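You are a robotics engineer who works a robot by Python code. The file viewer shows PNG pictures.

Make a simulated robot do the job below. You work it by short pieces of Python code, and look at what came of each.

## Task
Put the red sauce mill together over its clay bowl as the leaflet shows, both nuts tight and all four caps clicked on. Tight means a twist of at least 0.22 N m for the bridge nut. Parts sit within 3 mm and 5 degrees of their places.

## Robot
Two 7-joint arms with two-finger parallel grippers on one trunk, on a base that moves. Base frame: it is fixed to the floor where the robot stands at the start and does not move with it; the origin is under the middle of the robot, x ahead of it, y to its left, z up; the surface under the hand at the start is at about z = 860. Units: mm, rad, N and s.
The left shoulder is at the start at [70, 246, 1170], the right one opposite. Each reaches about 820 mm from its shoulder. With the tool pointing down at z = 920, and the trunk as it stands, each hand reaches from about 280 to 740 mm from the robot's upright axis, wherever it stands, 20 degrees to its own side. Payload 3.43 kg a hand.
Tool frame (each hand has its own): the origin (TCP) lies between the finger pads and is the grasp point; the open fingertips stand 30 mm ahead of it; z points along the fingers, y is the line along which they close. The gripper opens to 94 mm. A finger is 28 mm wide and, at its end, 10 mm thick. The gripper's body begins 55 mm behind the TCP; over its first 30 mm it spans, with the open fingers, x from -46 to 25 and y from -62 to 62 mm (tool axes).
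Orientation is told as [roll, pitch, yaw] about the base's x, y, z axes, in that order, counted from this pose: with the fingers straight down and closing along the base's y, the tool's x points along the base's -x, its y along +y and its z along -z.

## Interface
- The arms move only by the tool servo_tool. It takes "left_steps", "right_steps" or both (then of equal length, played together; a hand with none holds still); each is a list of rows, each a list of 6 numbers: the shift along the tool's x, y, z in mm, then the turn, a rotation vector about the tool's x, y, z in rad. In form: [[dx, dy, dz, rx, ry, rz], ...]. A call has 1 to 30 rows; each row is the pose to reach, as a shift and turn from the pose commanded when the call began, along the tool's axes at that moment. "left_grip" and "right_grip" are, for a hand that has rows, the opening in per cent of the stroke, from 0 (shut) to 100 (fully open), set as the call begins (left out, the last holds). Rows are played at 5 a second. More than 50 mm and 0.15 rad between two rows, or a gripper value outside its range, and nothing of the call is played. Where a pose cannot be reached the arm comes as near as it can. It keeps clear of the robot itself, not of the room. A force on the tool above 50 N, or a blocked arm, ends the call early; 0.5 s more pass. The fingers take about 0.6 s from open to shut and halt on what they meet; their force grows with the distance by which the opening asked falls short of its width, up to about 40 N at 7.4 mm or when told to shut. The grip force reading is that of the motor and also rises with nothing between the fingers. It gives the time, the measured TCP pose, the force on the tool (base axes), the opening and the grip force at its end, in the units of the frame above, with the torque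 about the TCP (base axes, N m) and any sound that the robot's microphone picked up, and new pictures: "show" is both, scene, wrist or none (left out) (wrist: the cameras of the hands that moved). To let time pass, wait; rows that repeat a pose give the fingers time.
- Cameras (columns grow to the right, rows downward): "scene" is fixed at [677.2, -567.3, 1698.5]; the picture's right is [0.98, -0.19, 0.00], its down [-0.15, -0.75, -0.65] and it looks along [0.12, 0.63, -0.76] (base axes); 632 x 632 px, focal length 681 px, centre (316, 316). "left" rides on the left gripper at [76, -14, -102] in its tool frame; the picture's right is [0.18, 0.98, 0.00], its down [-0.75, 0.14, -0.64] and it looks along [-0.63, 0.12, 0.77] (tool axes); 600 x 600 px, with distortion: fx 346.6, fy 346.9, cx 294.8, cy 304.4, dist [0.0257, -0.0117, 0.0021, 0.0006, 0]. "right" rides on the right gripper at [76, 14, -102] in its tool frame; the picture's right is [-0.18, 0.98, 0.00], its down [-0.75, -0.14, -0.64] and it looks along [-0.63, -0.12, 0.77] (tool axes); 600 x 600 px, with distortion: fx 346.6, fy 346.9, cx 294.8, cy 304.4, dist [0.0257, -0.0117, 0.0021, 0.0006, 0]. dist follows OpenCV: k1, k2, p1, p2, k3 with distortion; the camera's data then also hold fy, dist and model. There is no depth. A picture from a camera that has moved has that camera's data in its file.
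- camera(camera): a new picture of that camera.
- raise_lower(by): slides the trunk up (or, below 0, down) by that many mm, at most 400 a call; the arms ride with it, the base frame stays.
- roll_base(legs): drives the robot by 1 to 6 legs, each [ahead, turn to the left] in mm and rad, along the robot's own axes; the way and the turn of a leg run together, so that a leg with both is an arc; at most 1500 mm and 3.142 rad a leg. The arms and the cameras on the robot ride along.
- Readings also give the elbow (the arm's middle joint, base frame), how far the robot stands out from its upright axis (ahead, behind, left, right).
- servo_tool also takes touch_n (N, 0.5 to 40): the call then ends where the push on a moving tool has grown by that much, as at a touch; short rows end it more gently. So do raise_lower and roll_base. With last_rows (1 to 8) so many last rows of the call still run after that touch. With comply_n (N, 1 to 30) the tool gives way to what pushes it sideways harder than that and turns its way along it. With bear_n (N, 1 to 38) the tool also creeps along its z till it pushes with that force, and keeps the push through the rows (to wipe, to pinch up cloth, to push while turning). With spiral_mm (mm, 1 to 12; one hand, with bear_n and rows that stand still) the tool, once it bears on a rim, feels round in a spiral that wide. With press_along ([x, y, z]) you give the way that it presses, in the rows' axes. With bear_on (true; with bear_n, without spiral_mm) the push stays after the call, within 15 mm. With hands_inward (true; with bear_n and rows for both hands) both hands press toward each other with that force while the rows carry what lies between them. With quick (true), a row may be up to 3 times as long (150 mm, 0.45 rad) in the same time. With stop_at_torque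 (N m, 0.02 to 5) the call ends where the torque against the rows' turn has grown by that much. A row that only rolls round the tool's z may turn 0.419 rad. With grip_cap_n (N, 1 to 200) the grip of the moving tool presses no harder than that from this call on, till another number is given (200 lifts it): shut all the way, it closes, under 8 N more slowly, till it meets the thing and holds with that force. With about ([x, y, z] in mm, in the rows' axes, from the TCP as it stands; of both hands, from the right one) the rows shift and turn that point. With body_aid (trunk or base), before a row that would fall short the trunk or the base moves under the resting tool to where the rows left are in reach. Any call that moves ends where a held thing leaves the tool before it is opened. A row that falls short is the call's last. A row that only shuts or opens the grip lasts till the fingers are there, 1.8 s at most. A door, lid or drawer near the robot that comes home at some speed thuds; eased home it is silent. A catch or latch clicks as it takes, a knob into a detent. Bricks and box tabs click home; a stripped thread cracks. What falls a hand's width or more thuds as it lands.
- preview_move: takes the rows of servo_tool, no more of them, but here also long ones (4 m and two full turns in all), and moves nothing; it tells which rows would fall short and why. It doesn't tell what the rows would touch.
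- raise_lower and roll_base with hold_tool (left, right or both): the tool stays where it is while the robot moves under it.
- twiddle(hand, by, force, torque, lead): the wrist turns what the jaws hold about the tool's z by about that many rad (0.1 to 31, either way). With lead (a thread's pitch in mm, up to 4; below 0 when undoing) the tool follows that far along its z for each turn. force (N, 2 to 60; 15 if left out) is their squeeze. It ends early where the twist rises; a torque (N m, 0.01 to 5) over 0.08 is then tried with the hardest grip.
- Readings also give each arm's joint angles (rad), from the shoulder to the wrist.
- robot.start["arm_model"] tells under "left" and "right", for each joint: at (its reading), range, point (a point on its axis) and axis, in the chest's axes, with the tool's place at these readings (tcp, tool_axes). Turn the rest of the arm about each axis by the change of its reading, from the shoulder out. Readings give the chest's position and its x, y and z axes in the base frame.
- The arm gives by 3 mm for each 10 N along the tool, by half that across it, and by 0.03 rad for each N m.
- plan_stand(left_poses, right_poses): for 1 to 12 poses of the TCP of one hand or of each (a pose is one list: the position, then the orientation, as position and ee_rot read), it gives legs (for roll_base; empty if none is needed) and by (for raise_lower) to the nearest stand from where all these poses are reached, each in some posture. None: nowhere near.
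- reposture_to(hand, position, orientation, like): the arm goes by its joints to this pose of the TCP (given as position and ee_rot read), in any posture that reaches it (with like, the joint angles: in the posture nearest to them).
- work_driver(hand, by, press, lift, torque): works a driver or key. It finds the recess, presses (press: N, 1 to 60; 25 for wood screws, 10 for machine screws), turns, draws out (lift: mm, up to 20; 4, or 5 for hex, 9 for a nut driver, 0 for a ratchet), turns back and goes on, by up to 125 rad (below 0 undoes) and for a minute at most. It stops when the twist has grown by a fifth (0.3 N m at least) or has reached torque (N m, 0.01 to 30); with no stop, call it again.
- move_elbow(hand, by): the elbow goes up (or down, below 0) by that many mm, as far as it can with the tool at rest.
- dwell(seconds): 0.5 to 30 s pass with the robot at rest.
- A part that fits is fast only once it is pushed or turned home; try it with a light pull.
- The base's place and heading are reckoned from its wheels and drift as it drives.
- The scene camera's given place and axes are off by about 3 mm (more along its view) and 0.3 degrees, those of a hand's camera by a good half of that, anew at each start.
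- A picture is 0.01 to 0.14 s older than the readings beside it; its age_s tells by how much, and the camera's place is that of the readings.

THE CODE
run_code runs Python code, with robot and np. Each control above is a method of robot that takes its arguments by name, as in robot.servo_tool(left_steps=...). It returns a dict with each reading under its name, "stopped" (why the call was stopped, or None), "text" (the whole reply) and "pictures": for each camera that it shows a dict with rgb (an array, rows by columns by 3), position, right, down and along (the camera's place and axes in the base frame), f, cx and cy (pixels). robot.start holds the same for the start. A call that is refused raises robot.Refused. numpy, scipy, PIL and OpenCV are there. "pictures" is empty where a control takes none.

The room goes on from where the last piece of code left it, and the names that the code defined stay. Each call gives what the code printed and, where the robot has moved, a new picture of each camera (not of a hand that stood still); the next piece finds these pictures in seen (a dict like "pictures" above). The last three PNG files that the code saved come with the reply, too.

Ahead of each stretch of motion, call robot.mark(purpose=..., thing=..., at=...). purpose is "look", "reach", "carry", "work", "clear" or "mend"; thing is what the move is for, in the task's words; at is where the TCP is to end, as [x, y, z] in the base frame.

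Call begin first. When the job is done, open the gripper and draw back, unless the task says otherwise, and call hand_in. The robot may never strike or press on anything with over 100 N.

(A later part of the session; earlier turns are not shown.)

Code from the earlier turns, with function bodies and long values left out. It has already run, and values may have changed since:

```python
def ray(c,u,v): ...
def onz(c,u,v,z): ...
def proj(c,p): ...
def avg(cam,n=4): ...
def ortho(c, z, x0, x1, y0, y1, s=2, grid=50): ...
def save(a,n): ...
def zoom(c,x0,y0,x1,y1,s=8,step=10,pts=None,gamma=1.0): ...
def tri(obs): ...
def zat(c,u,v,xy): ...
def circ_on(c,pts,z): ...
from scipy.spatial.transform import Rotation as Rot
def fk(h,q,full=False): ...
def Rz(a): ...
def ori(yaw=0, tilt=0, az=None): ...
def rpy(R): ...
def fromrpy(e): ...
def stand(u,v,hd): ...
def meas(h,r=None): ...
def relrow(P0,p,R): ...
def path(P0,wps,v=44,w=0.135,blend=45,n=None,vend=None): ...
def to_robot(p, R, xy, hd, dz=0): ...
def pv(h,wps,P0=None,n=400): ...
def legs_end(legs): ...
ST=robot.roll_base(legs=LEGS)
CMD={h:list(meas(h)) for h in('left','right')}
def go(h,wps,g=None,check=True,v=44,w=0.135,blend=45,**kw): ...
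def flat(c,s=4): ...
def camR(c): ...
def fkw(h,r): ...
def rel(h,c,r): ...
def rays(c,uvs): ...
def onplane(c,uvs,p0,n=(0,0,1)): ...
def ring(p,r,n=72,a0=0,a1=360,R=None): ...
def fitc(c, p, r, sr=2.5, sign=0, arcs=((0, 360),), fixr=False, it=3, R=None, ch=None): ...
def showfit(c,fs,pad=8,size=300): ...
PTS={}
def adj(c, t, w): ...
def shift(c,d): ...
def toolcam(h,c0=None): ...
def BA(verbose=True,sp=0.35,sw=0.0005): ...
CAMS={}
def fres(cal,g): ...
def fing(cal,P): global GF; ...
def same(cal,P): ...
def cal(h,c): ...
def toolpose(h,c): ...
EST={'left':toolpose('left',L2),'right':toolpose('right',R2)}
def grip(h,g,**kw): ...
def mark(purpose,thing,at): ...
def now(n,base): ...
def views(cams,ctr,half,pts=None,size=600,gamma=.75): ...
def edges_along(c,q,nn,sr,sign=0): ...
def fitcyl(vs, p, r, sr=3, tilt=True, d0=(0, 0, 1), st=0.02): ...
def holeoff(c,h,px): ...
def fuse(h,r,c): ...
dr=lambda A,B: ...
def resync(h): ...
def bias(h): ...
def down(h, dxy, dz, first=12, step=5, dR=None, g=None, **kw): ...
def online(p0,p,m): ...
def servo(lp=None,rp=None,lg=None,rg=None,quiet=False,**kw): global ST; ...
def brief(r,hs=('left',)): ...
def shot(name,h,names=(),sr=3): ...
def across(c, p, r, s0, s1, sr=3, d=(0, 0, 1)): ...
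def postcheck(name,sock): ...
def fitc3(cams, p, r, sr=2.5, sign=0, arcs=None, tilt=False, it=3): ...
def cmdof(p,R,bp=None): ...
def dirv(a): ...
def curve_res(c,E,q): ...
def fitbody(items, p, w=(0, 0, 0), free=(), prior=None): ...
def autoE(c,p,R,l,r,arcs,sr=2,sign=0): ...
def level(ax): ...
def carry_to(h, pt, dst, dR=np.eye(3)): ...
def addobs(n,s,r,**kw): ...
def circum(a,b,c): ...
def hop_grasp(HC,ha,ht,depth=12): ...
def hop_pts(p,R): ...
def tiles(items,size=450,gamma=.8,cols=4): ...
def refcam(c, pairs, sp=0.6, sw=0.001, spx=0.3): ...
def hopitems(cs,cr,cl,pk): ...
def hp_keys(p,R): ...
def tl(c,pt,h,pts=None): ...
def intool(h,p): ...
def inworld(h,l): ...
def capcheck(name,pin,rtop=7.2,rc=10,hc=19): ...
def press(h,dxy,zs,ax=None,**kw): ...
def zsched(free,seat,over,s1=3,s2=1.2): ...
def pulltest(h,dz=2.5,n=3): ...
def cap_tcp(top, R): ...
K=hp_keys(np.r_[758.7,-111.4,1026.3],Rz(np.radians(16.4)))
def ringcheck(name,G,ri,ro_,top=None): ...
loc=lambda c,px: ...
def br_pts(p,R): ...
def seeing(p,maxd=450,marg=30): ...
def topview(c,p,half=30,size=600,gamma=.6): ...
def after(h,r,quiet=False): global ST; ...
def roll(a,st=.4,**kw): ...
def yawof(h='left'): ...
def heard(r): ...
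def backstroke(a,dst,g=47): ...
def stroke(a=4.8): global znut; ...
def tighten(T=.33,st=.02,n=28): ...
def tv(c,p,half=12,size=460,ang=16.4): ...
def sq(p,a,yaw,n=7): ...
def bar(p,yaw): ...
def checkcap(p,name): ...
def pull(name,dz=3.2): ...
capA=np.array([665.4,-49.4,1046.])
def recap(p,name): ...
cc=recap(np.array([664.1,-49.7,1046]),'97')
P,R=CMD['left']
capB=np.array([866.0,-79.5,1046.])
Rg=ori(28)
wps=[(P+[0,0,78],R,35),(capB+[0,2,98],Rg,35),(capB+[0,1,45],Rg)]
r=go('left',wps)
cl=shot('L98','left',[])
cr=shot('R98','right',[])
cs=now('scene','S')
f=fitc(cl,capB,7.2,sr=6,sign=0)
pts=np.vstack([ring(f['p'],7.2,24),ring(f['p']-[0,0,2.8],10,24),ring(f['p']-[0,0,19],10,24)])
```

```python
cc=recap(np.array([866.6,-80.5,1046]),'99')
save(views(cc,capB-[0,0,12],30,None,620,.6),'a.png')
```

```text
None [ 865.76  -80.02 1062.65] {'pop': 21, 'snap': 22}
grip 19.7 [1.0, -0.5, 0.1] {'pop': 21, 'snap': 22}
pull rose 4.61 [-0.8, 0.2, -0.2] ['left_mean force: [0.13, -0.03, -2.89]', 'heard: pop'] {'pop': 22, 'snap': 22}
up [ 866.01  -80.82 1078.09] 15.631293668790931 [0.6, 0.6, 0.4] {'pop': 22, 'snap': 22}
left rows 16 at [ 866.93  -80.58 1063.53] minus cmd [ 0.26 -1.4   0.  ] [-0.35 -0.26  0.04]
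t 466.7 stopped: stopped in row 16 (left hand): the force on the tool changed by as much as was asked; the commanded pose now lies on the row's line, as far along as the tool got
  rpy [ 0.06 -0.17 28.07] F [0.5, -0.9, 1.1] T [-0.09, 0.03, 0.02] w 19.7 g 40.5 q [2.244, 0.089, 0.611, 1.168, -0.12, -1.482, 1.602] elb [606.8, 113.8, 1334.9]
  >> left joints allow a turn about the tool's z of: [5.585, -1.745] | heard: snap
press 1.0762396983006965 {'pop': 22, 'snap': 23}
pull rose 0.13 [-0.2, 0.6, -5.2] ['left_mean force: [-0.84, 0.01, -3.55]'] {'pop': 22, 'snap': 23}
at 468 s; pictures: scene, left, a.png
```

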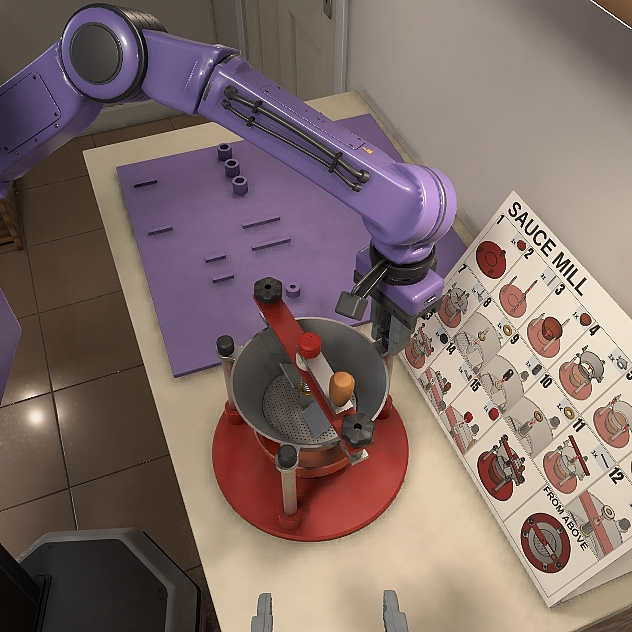

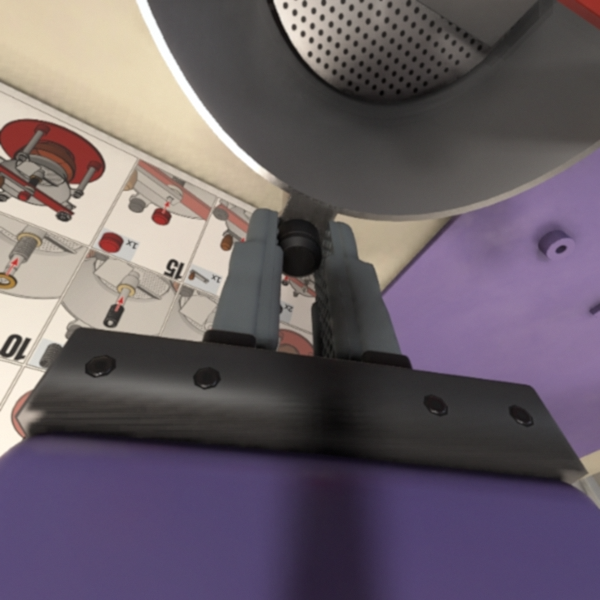

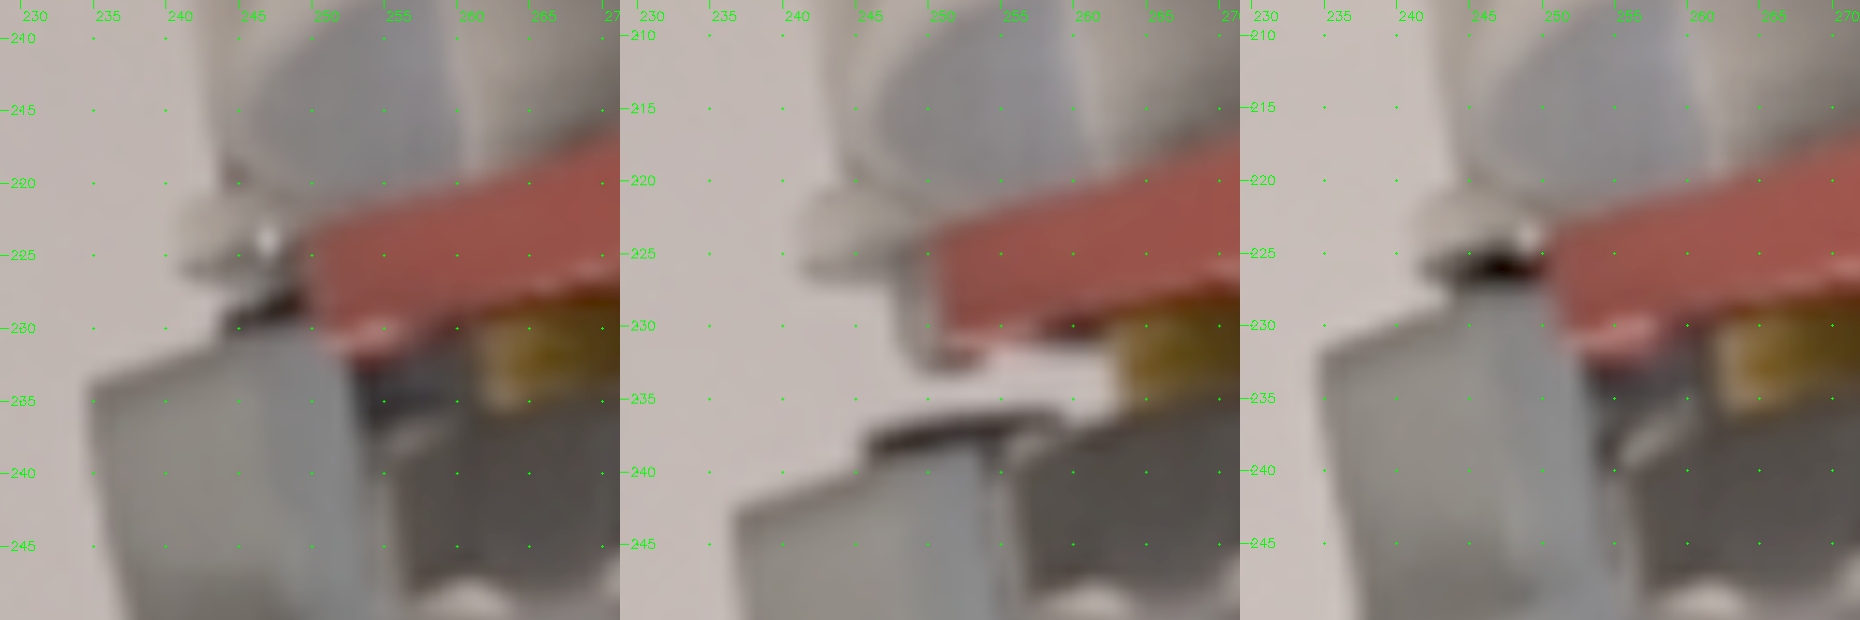

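```python
P,R=CMD['left']
end=np.array([740,190,1150.])
mark('clear','black cap',end)
r=grip('left',45,quiet=True); print(heard(r))
r=go('left',[(P+[0,0,75],R,35),(end,R)]); print(heard(r))
r=robot.dwell(seconds=2); print([l for l in r['text'].split('\n') if 'heard' in l],heard(r))
cl=shot('L100','left',[]); cr=shot('R100','right',[]); cs=now('scene','S')
save(views([cr,cs],np.array([758,-111,1010.]),165,None,950,.7),'a.png')
save(views([cr,cs],np.array([765,-135,1085.]),70,None,900,.7),'b.png')
```

```text
{'pop': 22, 'snap': 23}
left rows 10 at [ 738.2   189.7  1146.54] minus cmd [-1.8  -0.3  -3.46] [-0.28 -0.17  0.06]
t 471.5 stopped: None
  rpy [ 0.06 -0.17 28.07] F [-0.2, -0.3, -0.5] T [-0.02, 0.04, -0.02] w 44.6 g 0.0 q [2.967, 0.993, 0.38, 1.901, -0.393, -1.861, 1.702] elb [451.2, 363.5, 1333.4]
  >> left joints allow a turn about the tool's z of: [5.236, -1.222]
{'pop': 22, 'snap': 23}
[] {'pop': 22, 'snap': 23}
at 473 s; pictures: scene, left, a.png, b.png
```

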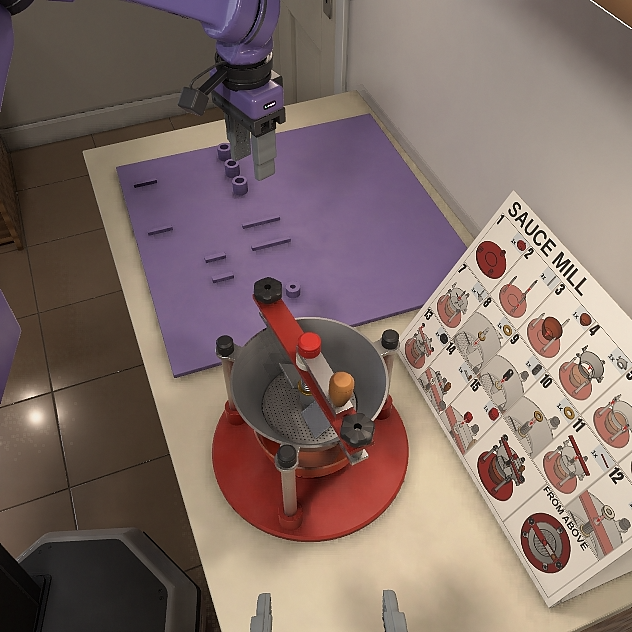

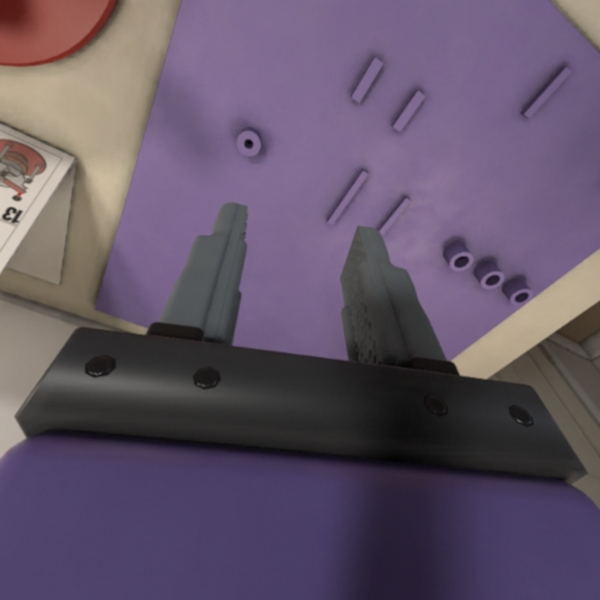

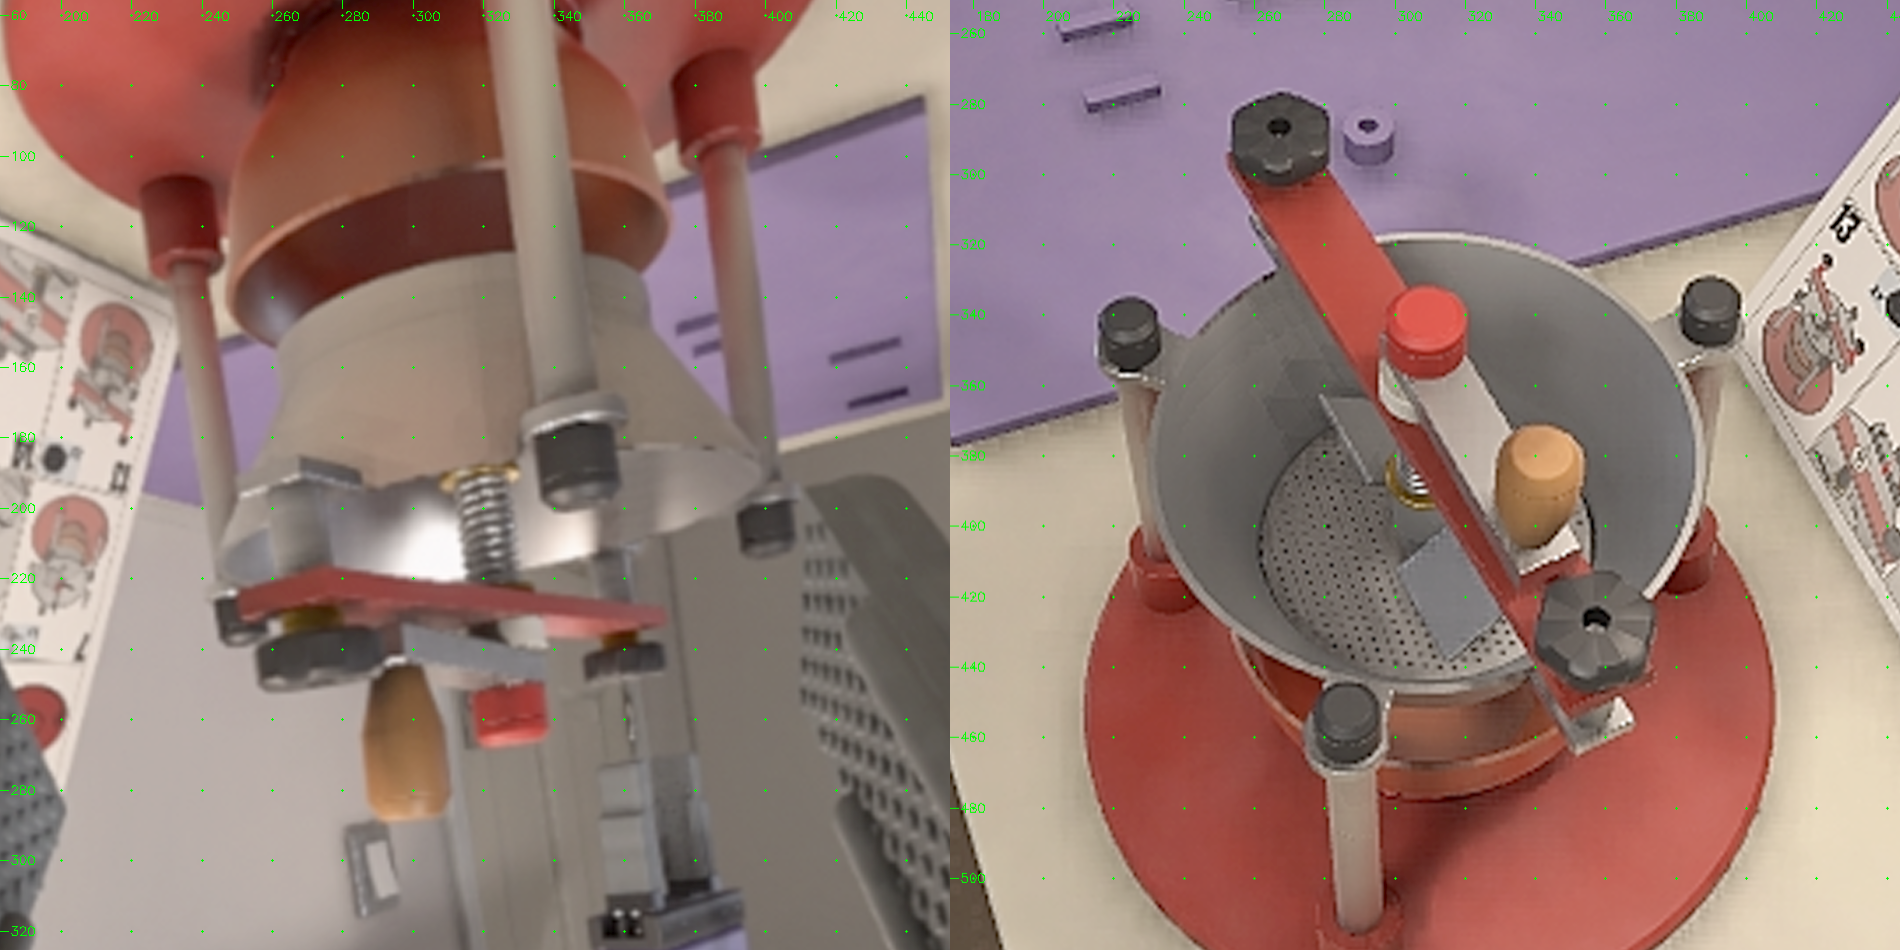

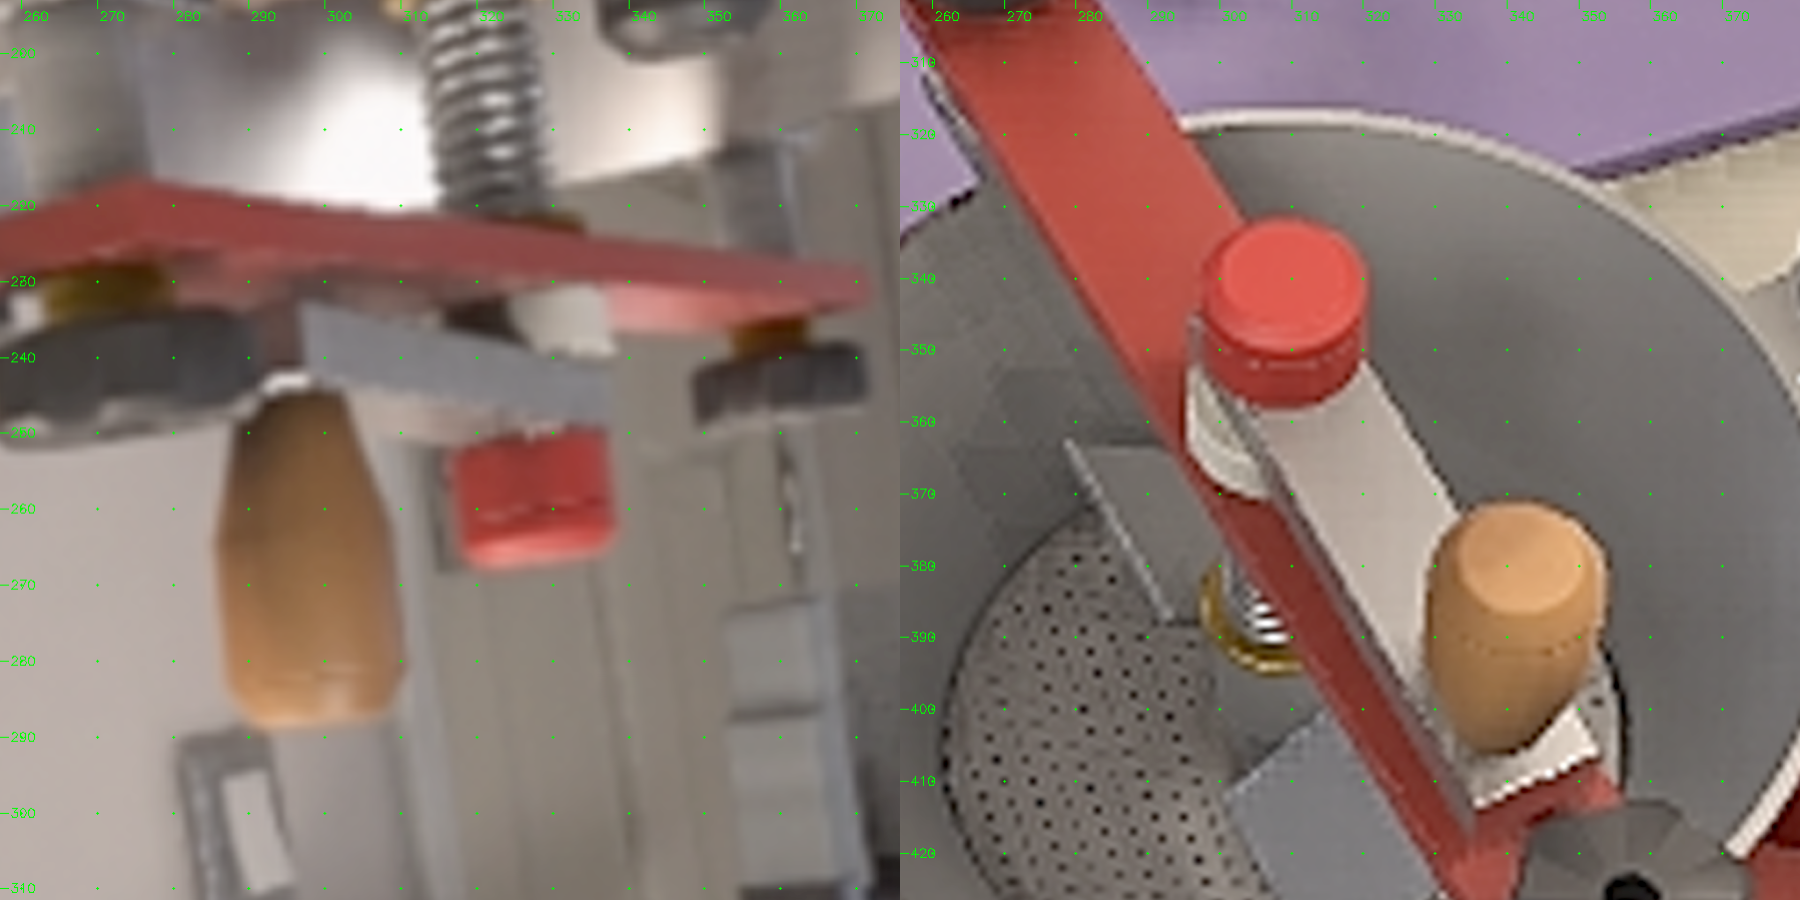

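```python
a,e1=tri([(cr,298.3,242.8),(cs,335.6,413.8)]); b,e2=tri([(cr,338,248.6),(cs,295.9,345.5)])
print(a,e1,b,e2,'len',np.linalg.norm(a-b),'droop deg',np.degrees(np.arctan2(b[2]-a[2],np.linalg.norm((a-b)[:2]))),'dir',np.degrees(np.arctan2(*(a-b)[[1,0]])))
for nm,p,r_,sg in[('nutL',[728,-3,1078.8],4.15,1),('nutR',[790,-218.5,1078.8],4.15,1)]:
    f=fitc(cs,p,r_,sr=3,sign=sg); print(nm,f['p'],f['rms'])
f=fitc(cs,[758,-110,1100],9.7,sr=3); print('red',f['p'],f['r'])
for k in 'ABC':
    f=fitc(cs,K[k]*[1,1,0]+[0,0,1046],7.2,sr=2,sign=-1); print(k,f['p'],f['p'][:2]-K[k][:2],f['r'])
print({k:np.round(v,1) for k,v in PTS.items() if k.startswith(('s','b','h'))})
for k in 'ABC': print('post',k,'top',across(cr,K[k],7,-40,-20,sr=3)[1],'low',across(cr,K[k],7,-115,-95,sr=3)[1])
```

```text
[ 770.39 -196.73 1076.44] [array([-1.1,  0.2]), array([-1., -0.])] [ 744.75 -102.68 1082.8 ] [array([-0.5,  0.1]), array([-0.5,  0. ])] len 97.69048846008623 droop deg 3.736395125910255 dir -74.752208270705
nutL [ 727.07   -1.71 1078.8 ] 0.1147587874218849
nutR [ 790.25 -217.42 1078.8 ] 0.2768102417997171
red [ 759.52 -112.68 1100.  ] 12.482293372490574
A [ 665.72  -50.65 1046.  ] [ 0.31 -1.23] 7.282349454474172
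B [ 866.71  -81.14 1046.  ] [ 0.57 -1.36] 7.201219555647288
C [ 714.23 -214.62 1046.  ] [ 0.37 -0.59] 7.630472836598328
{'br1': array([598. , 163.8, 879.2]), 'bush': array([658. , 326.2, 888.3]), 'sieve': array([760.7, 316.7, 895.9]), 'sockA': array([665. , -49.7, 900. ]), 'sockB': array([865.9, -80. , 900. ]), 'sockC': array([ 713.5, -214.5,  899.9]), 'br2': array([563.6, 385. , 888.3]), 'brc': array([580.7, 274.3, 883.7])}
post A top 2.1293320894690035 low 1.853592249509071
post B top -0.33614014537664305 low 1.3112779912991148
post C top 0.09947478253612863 low 1.2609610432944458
at 473 s; pictures: none, as the robot has not moved
```

```python
def crank(p,yaw,droop,x=None):
    Rm=Rz(np.radians(yaw))@Rot.from_rotvec([0,np.radians(droop),0]).as_matrix()
    xs=np.linspace(-13.3,84,30); o=[p+Rm@[x,-10.7,z] for x in xs for z in(0,-10)]+[p+Rm@[84,y,0] for y in np.linspace(-10.7,10.7,8)]
    return np.vstack([o,ring(p+Rm@[72,0,45.5],9.7,24,R=Rm)])
ph=np.array([758.6,-110.8,1081.])
T=[]
for c,dr_ in((CAMS['R87'],0),(cr,0),(cr,2.5)):
    T.append(zoom(c,280,222,345,295,9.5,10,proj(c,crank(ph,-74,dr_)),.8))
save(np.hstack(T),'a.png')
save(np.hstack([zoom(cs,290,330,362,425,9,10,proj(cs,crank(ph,-74,d_)),.8) for d_ in(0,2.5,4)]),'b.png')
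```

```text
at 473 s; pictures: a.png, b.png
```

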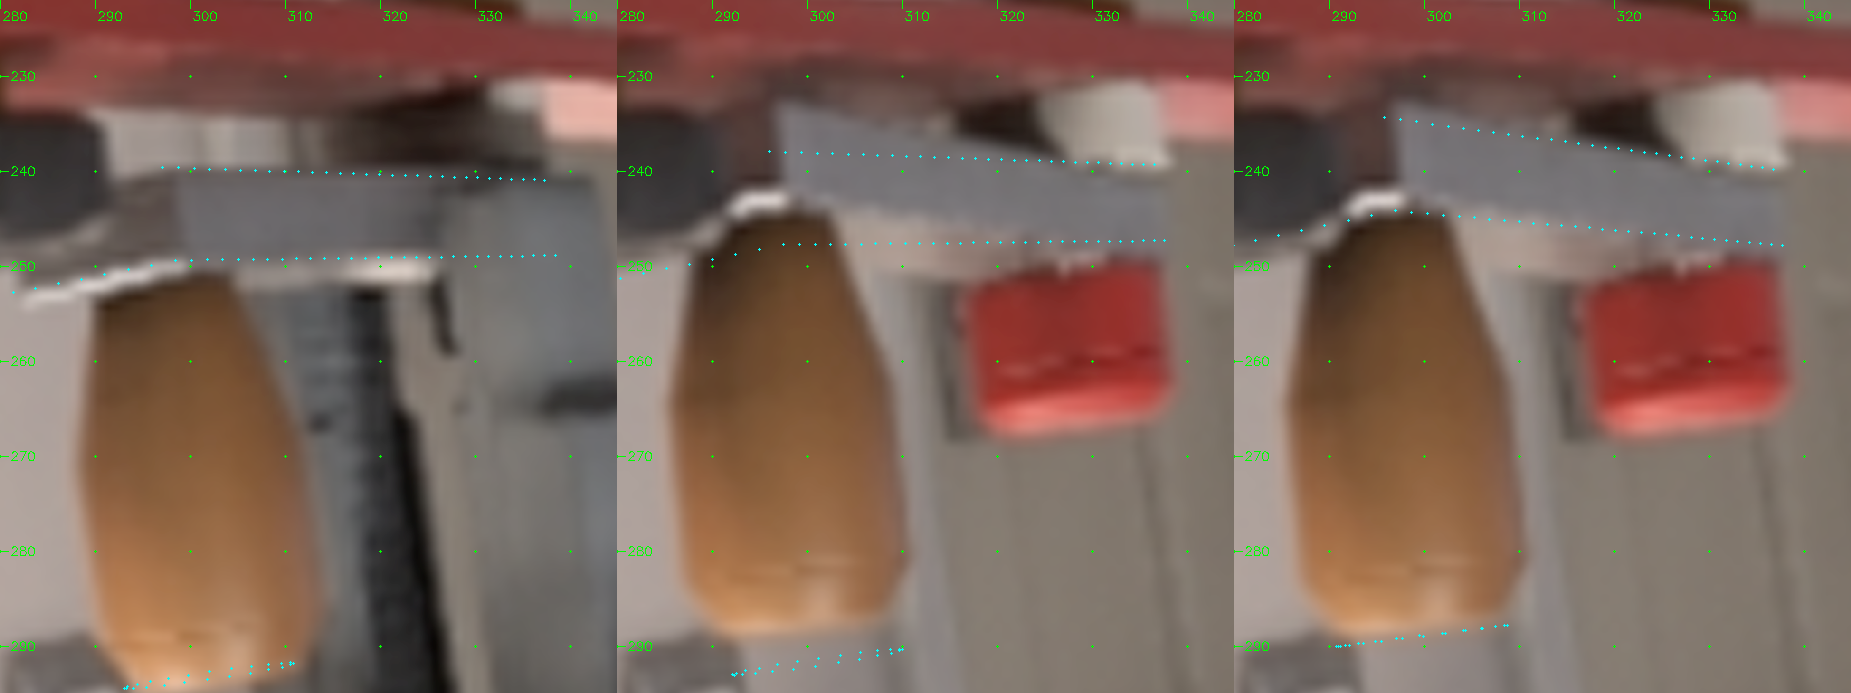

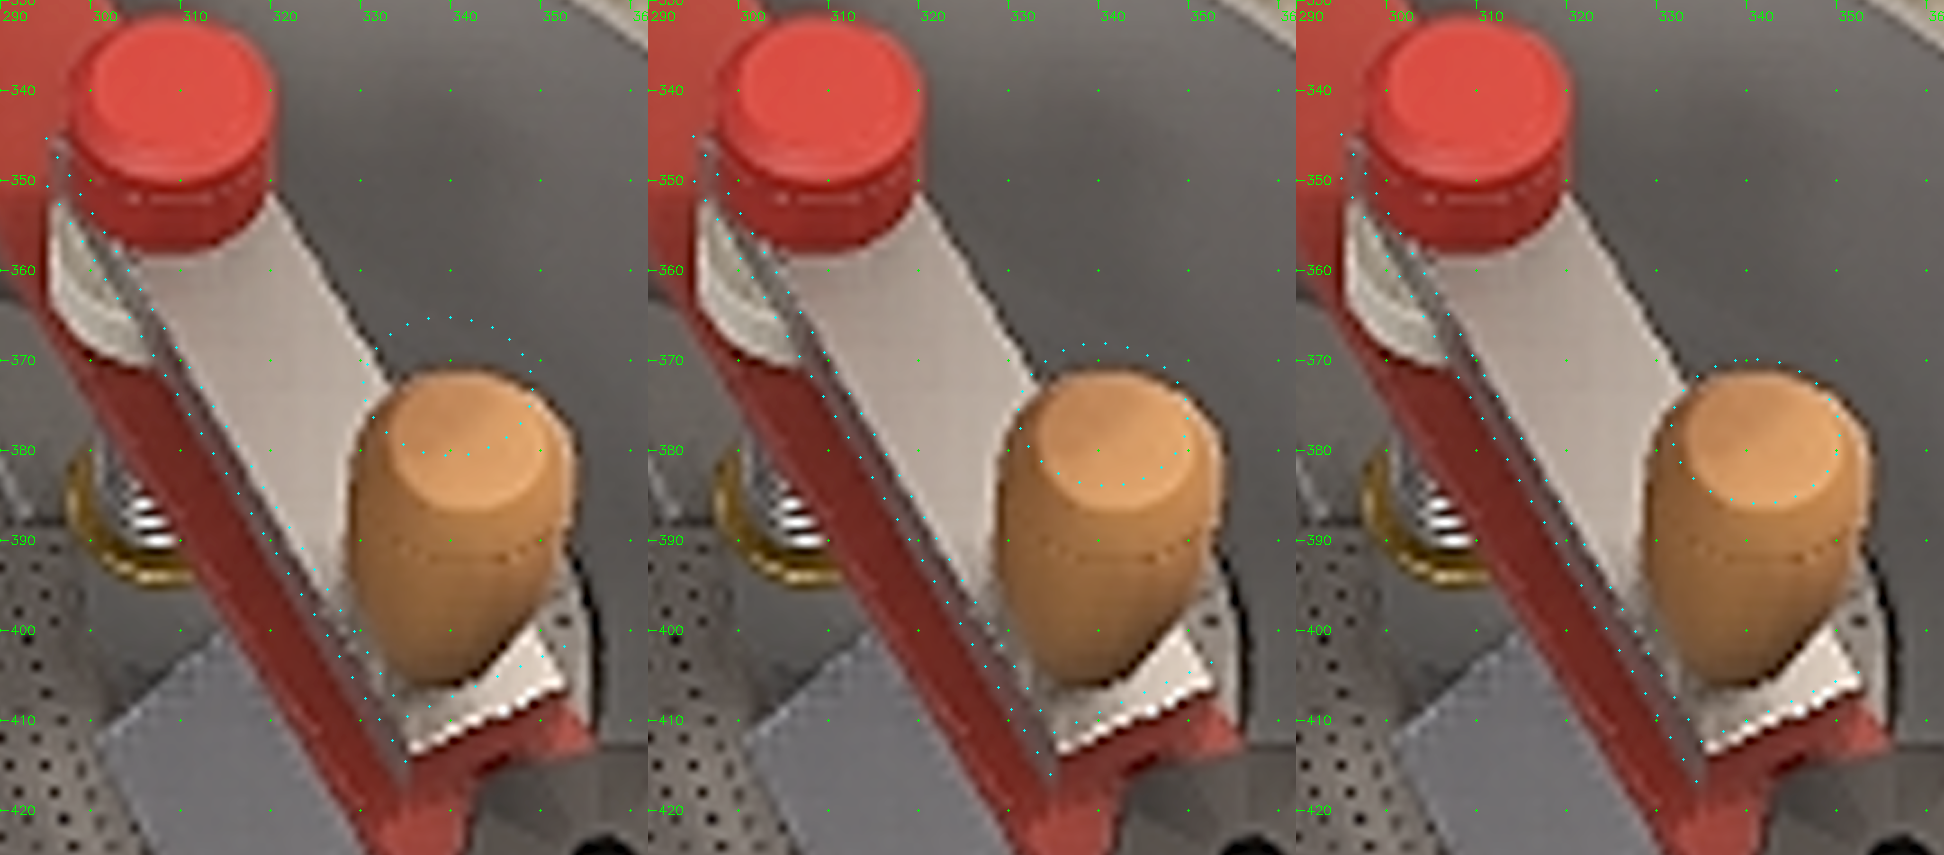

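Request:
hand_in()

```text
Handed in.
```

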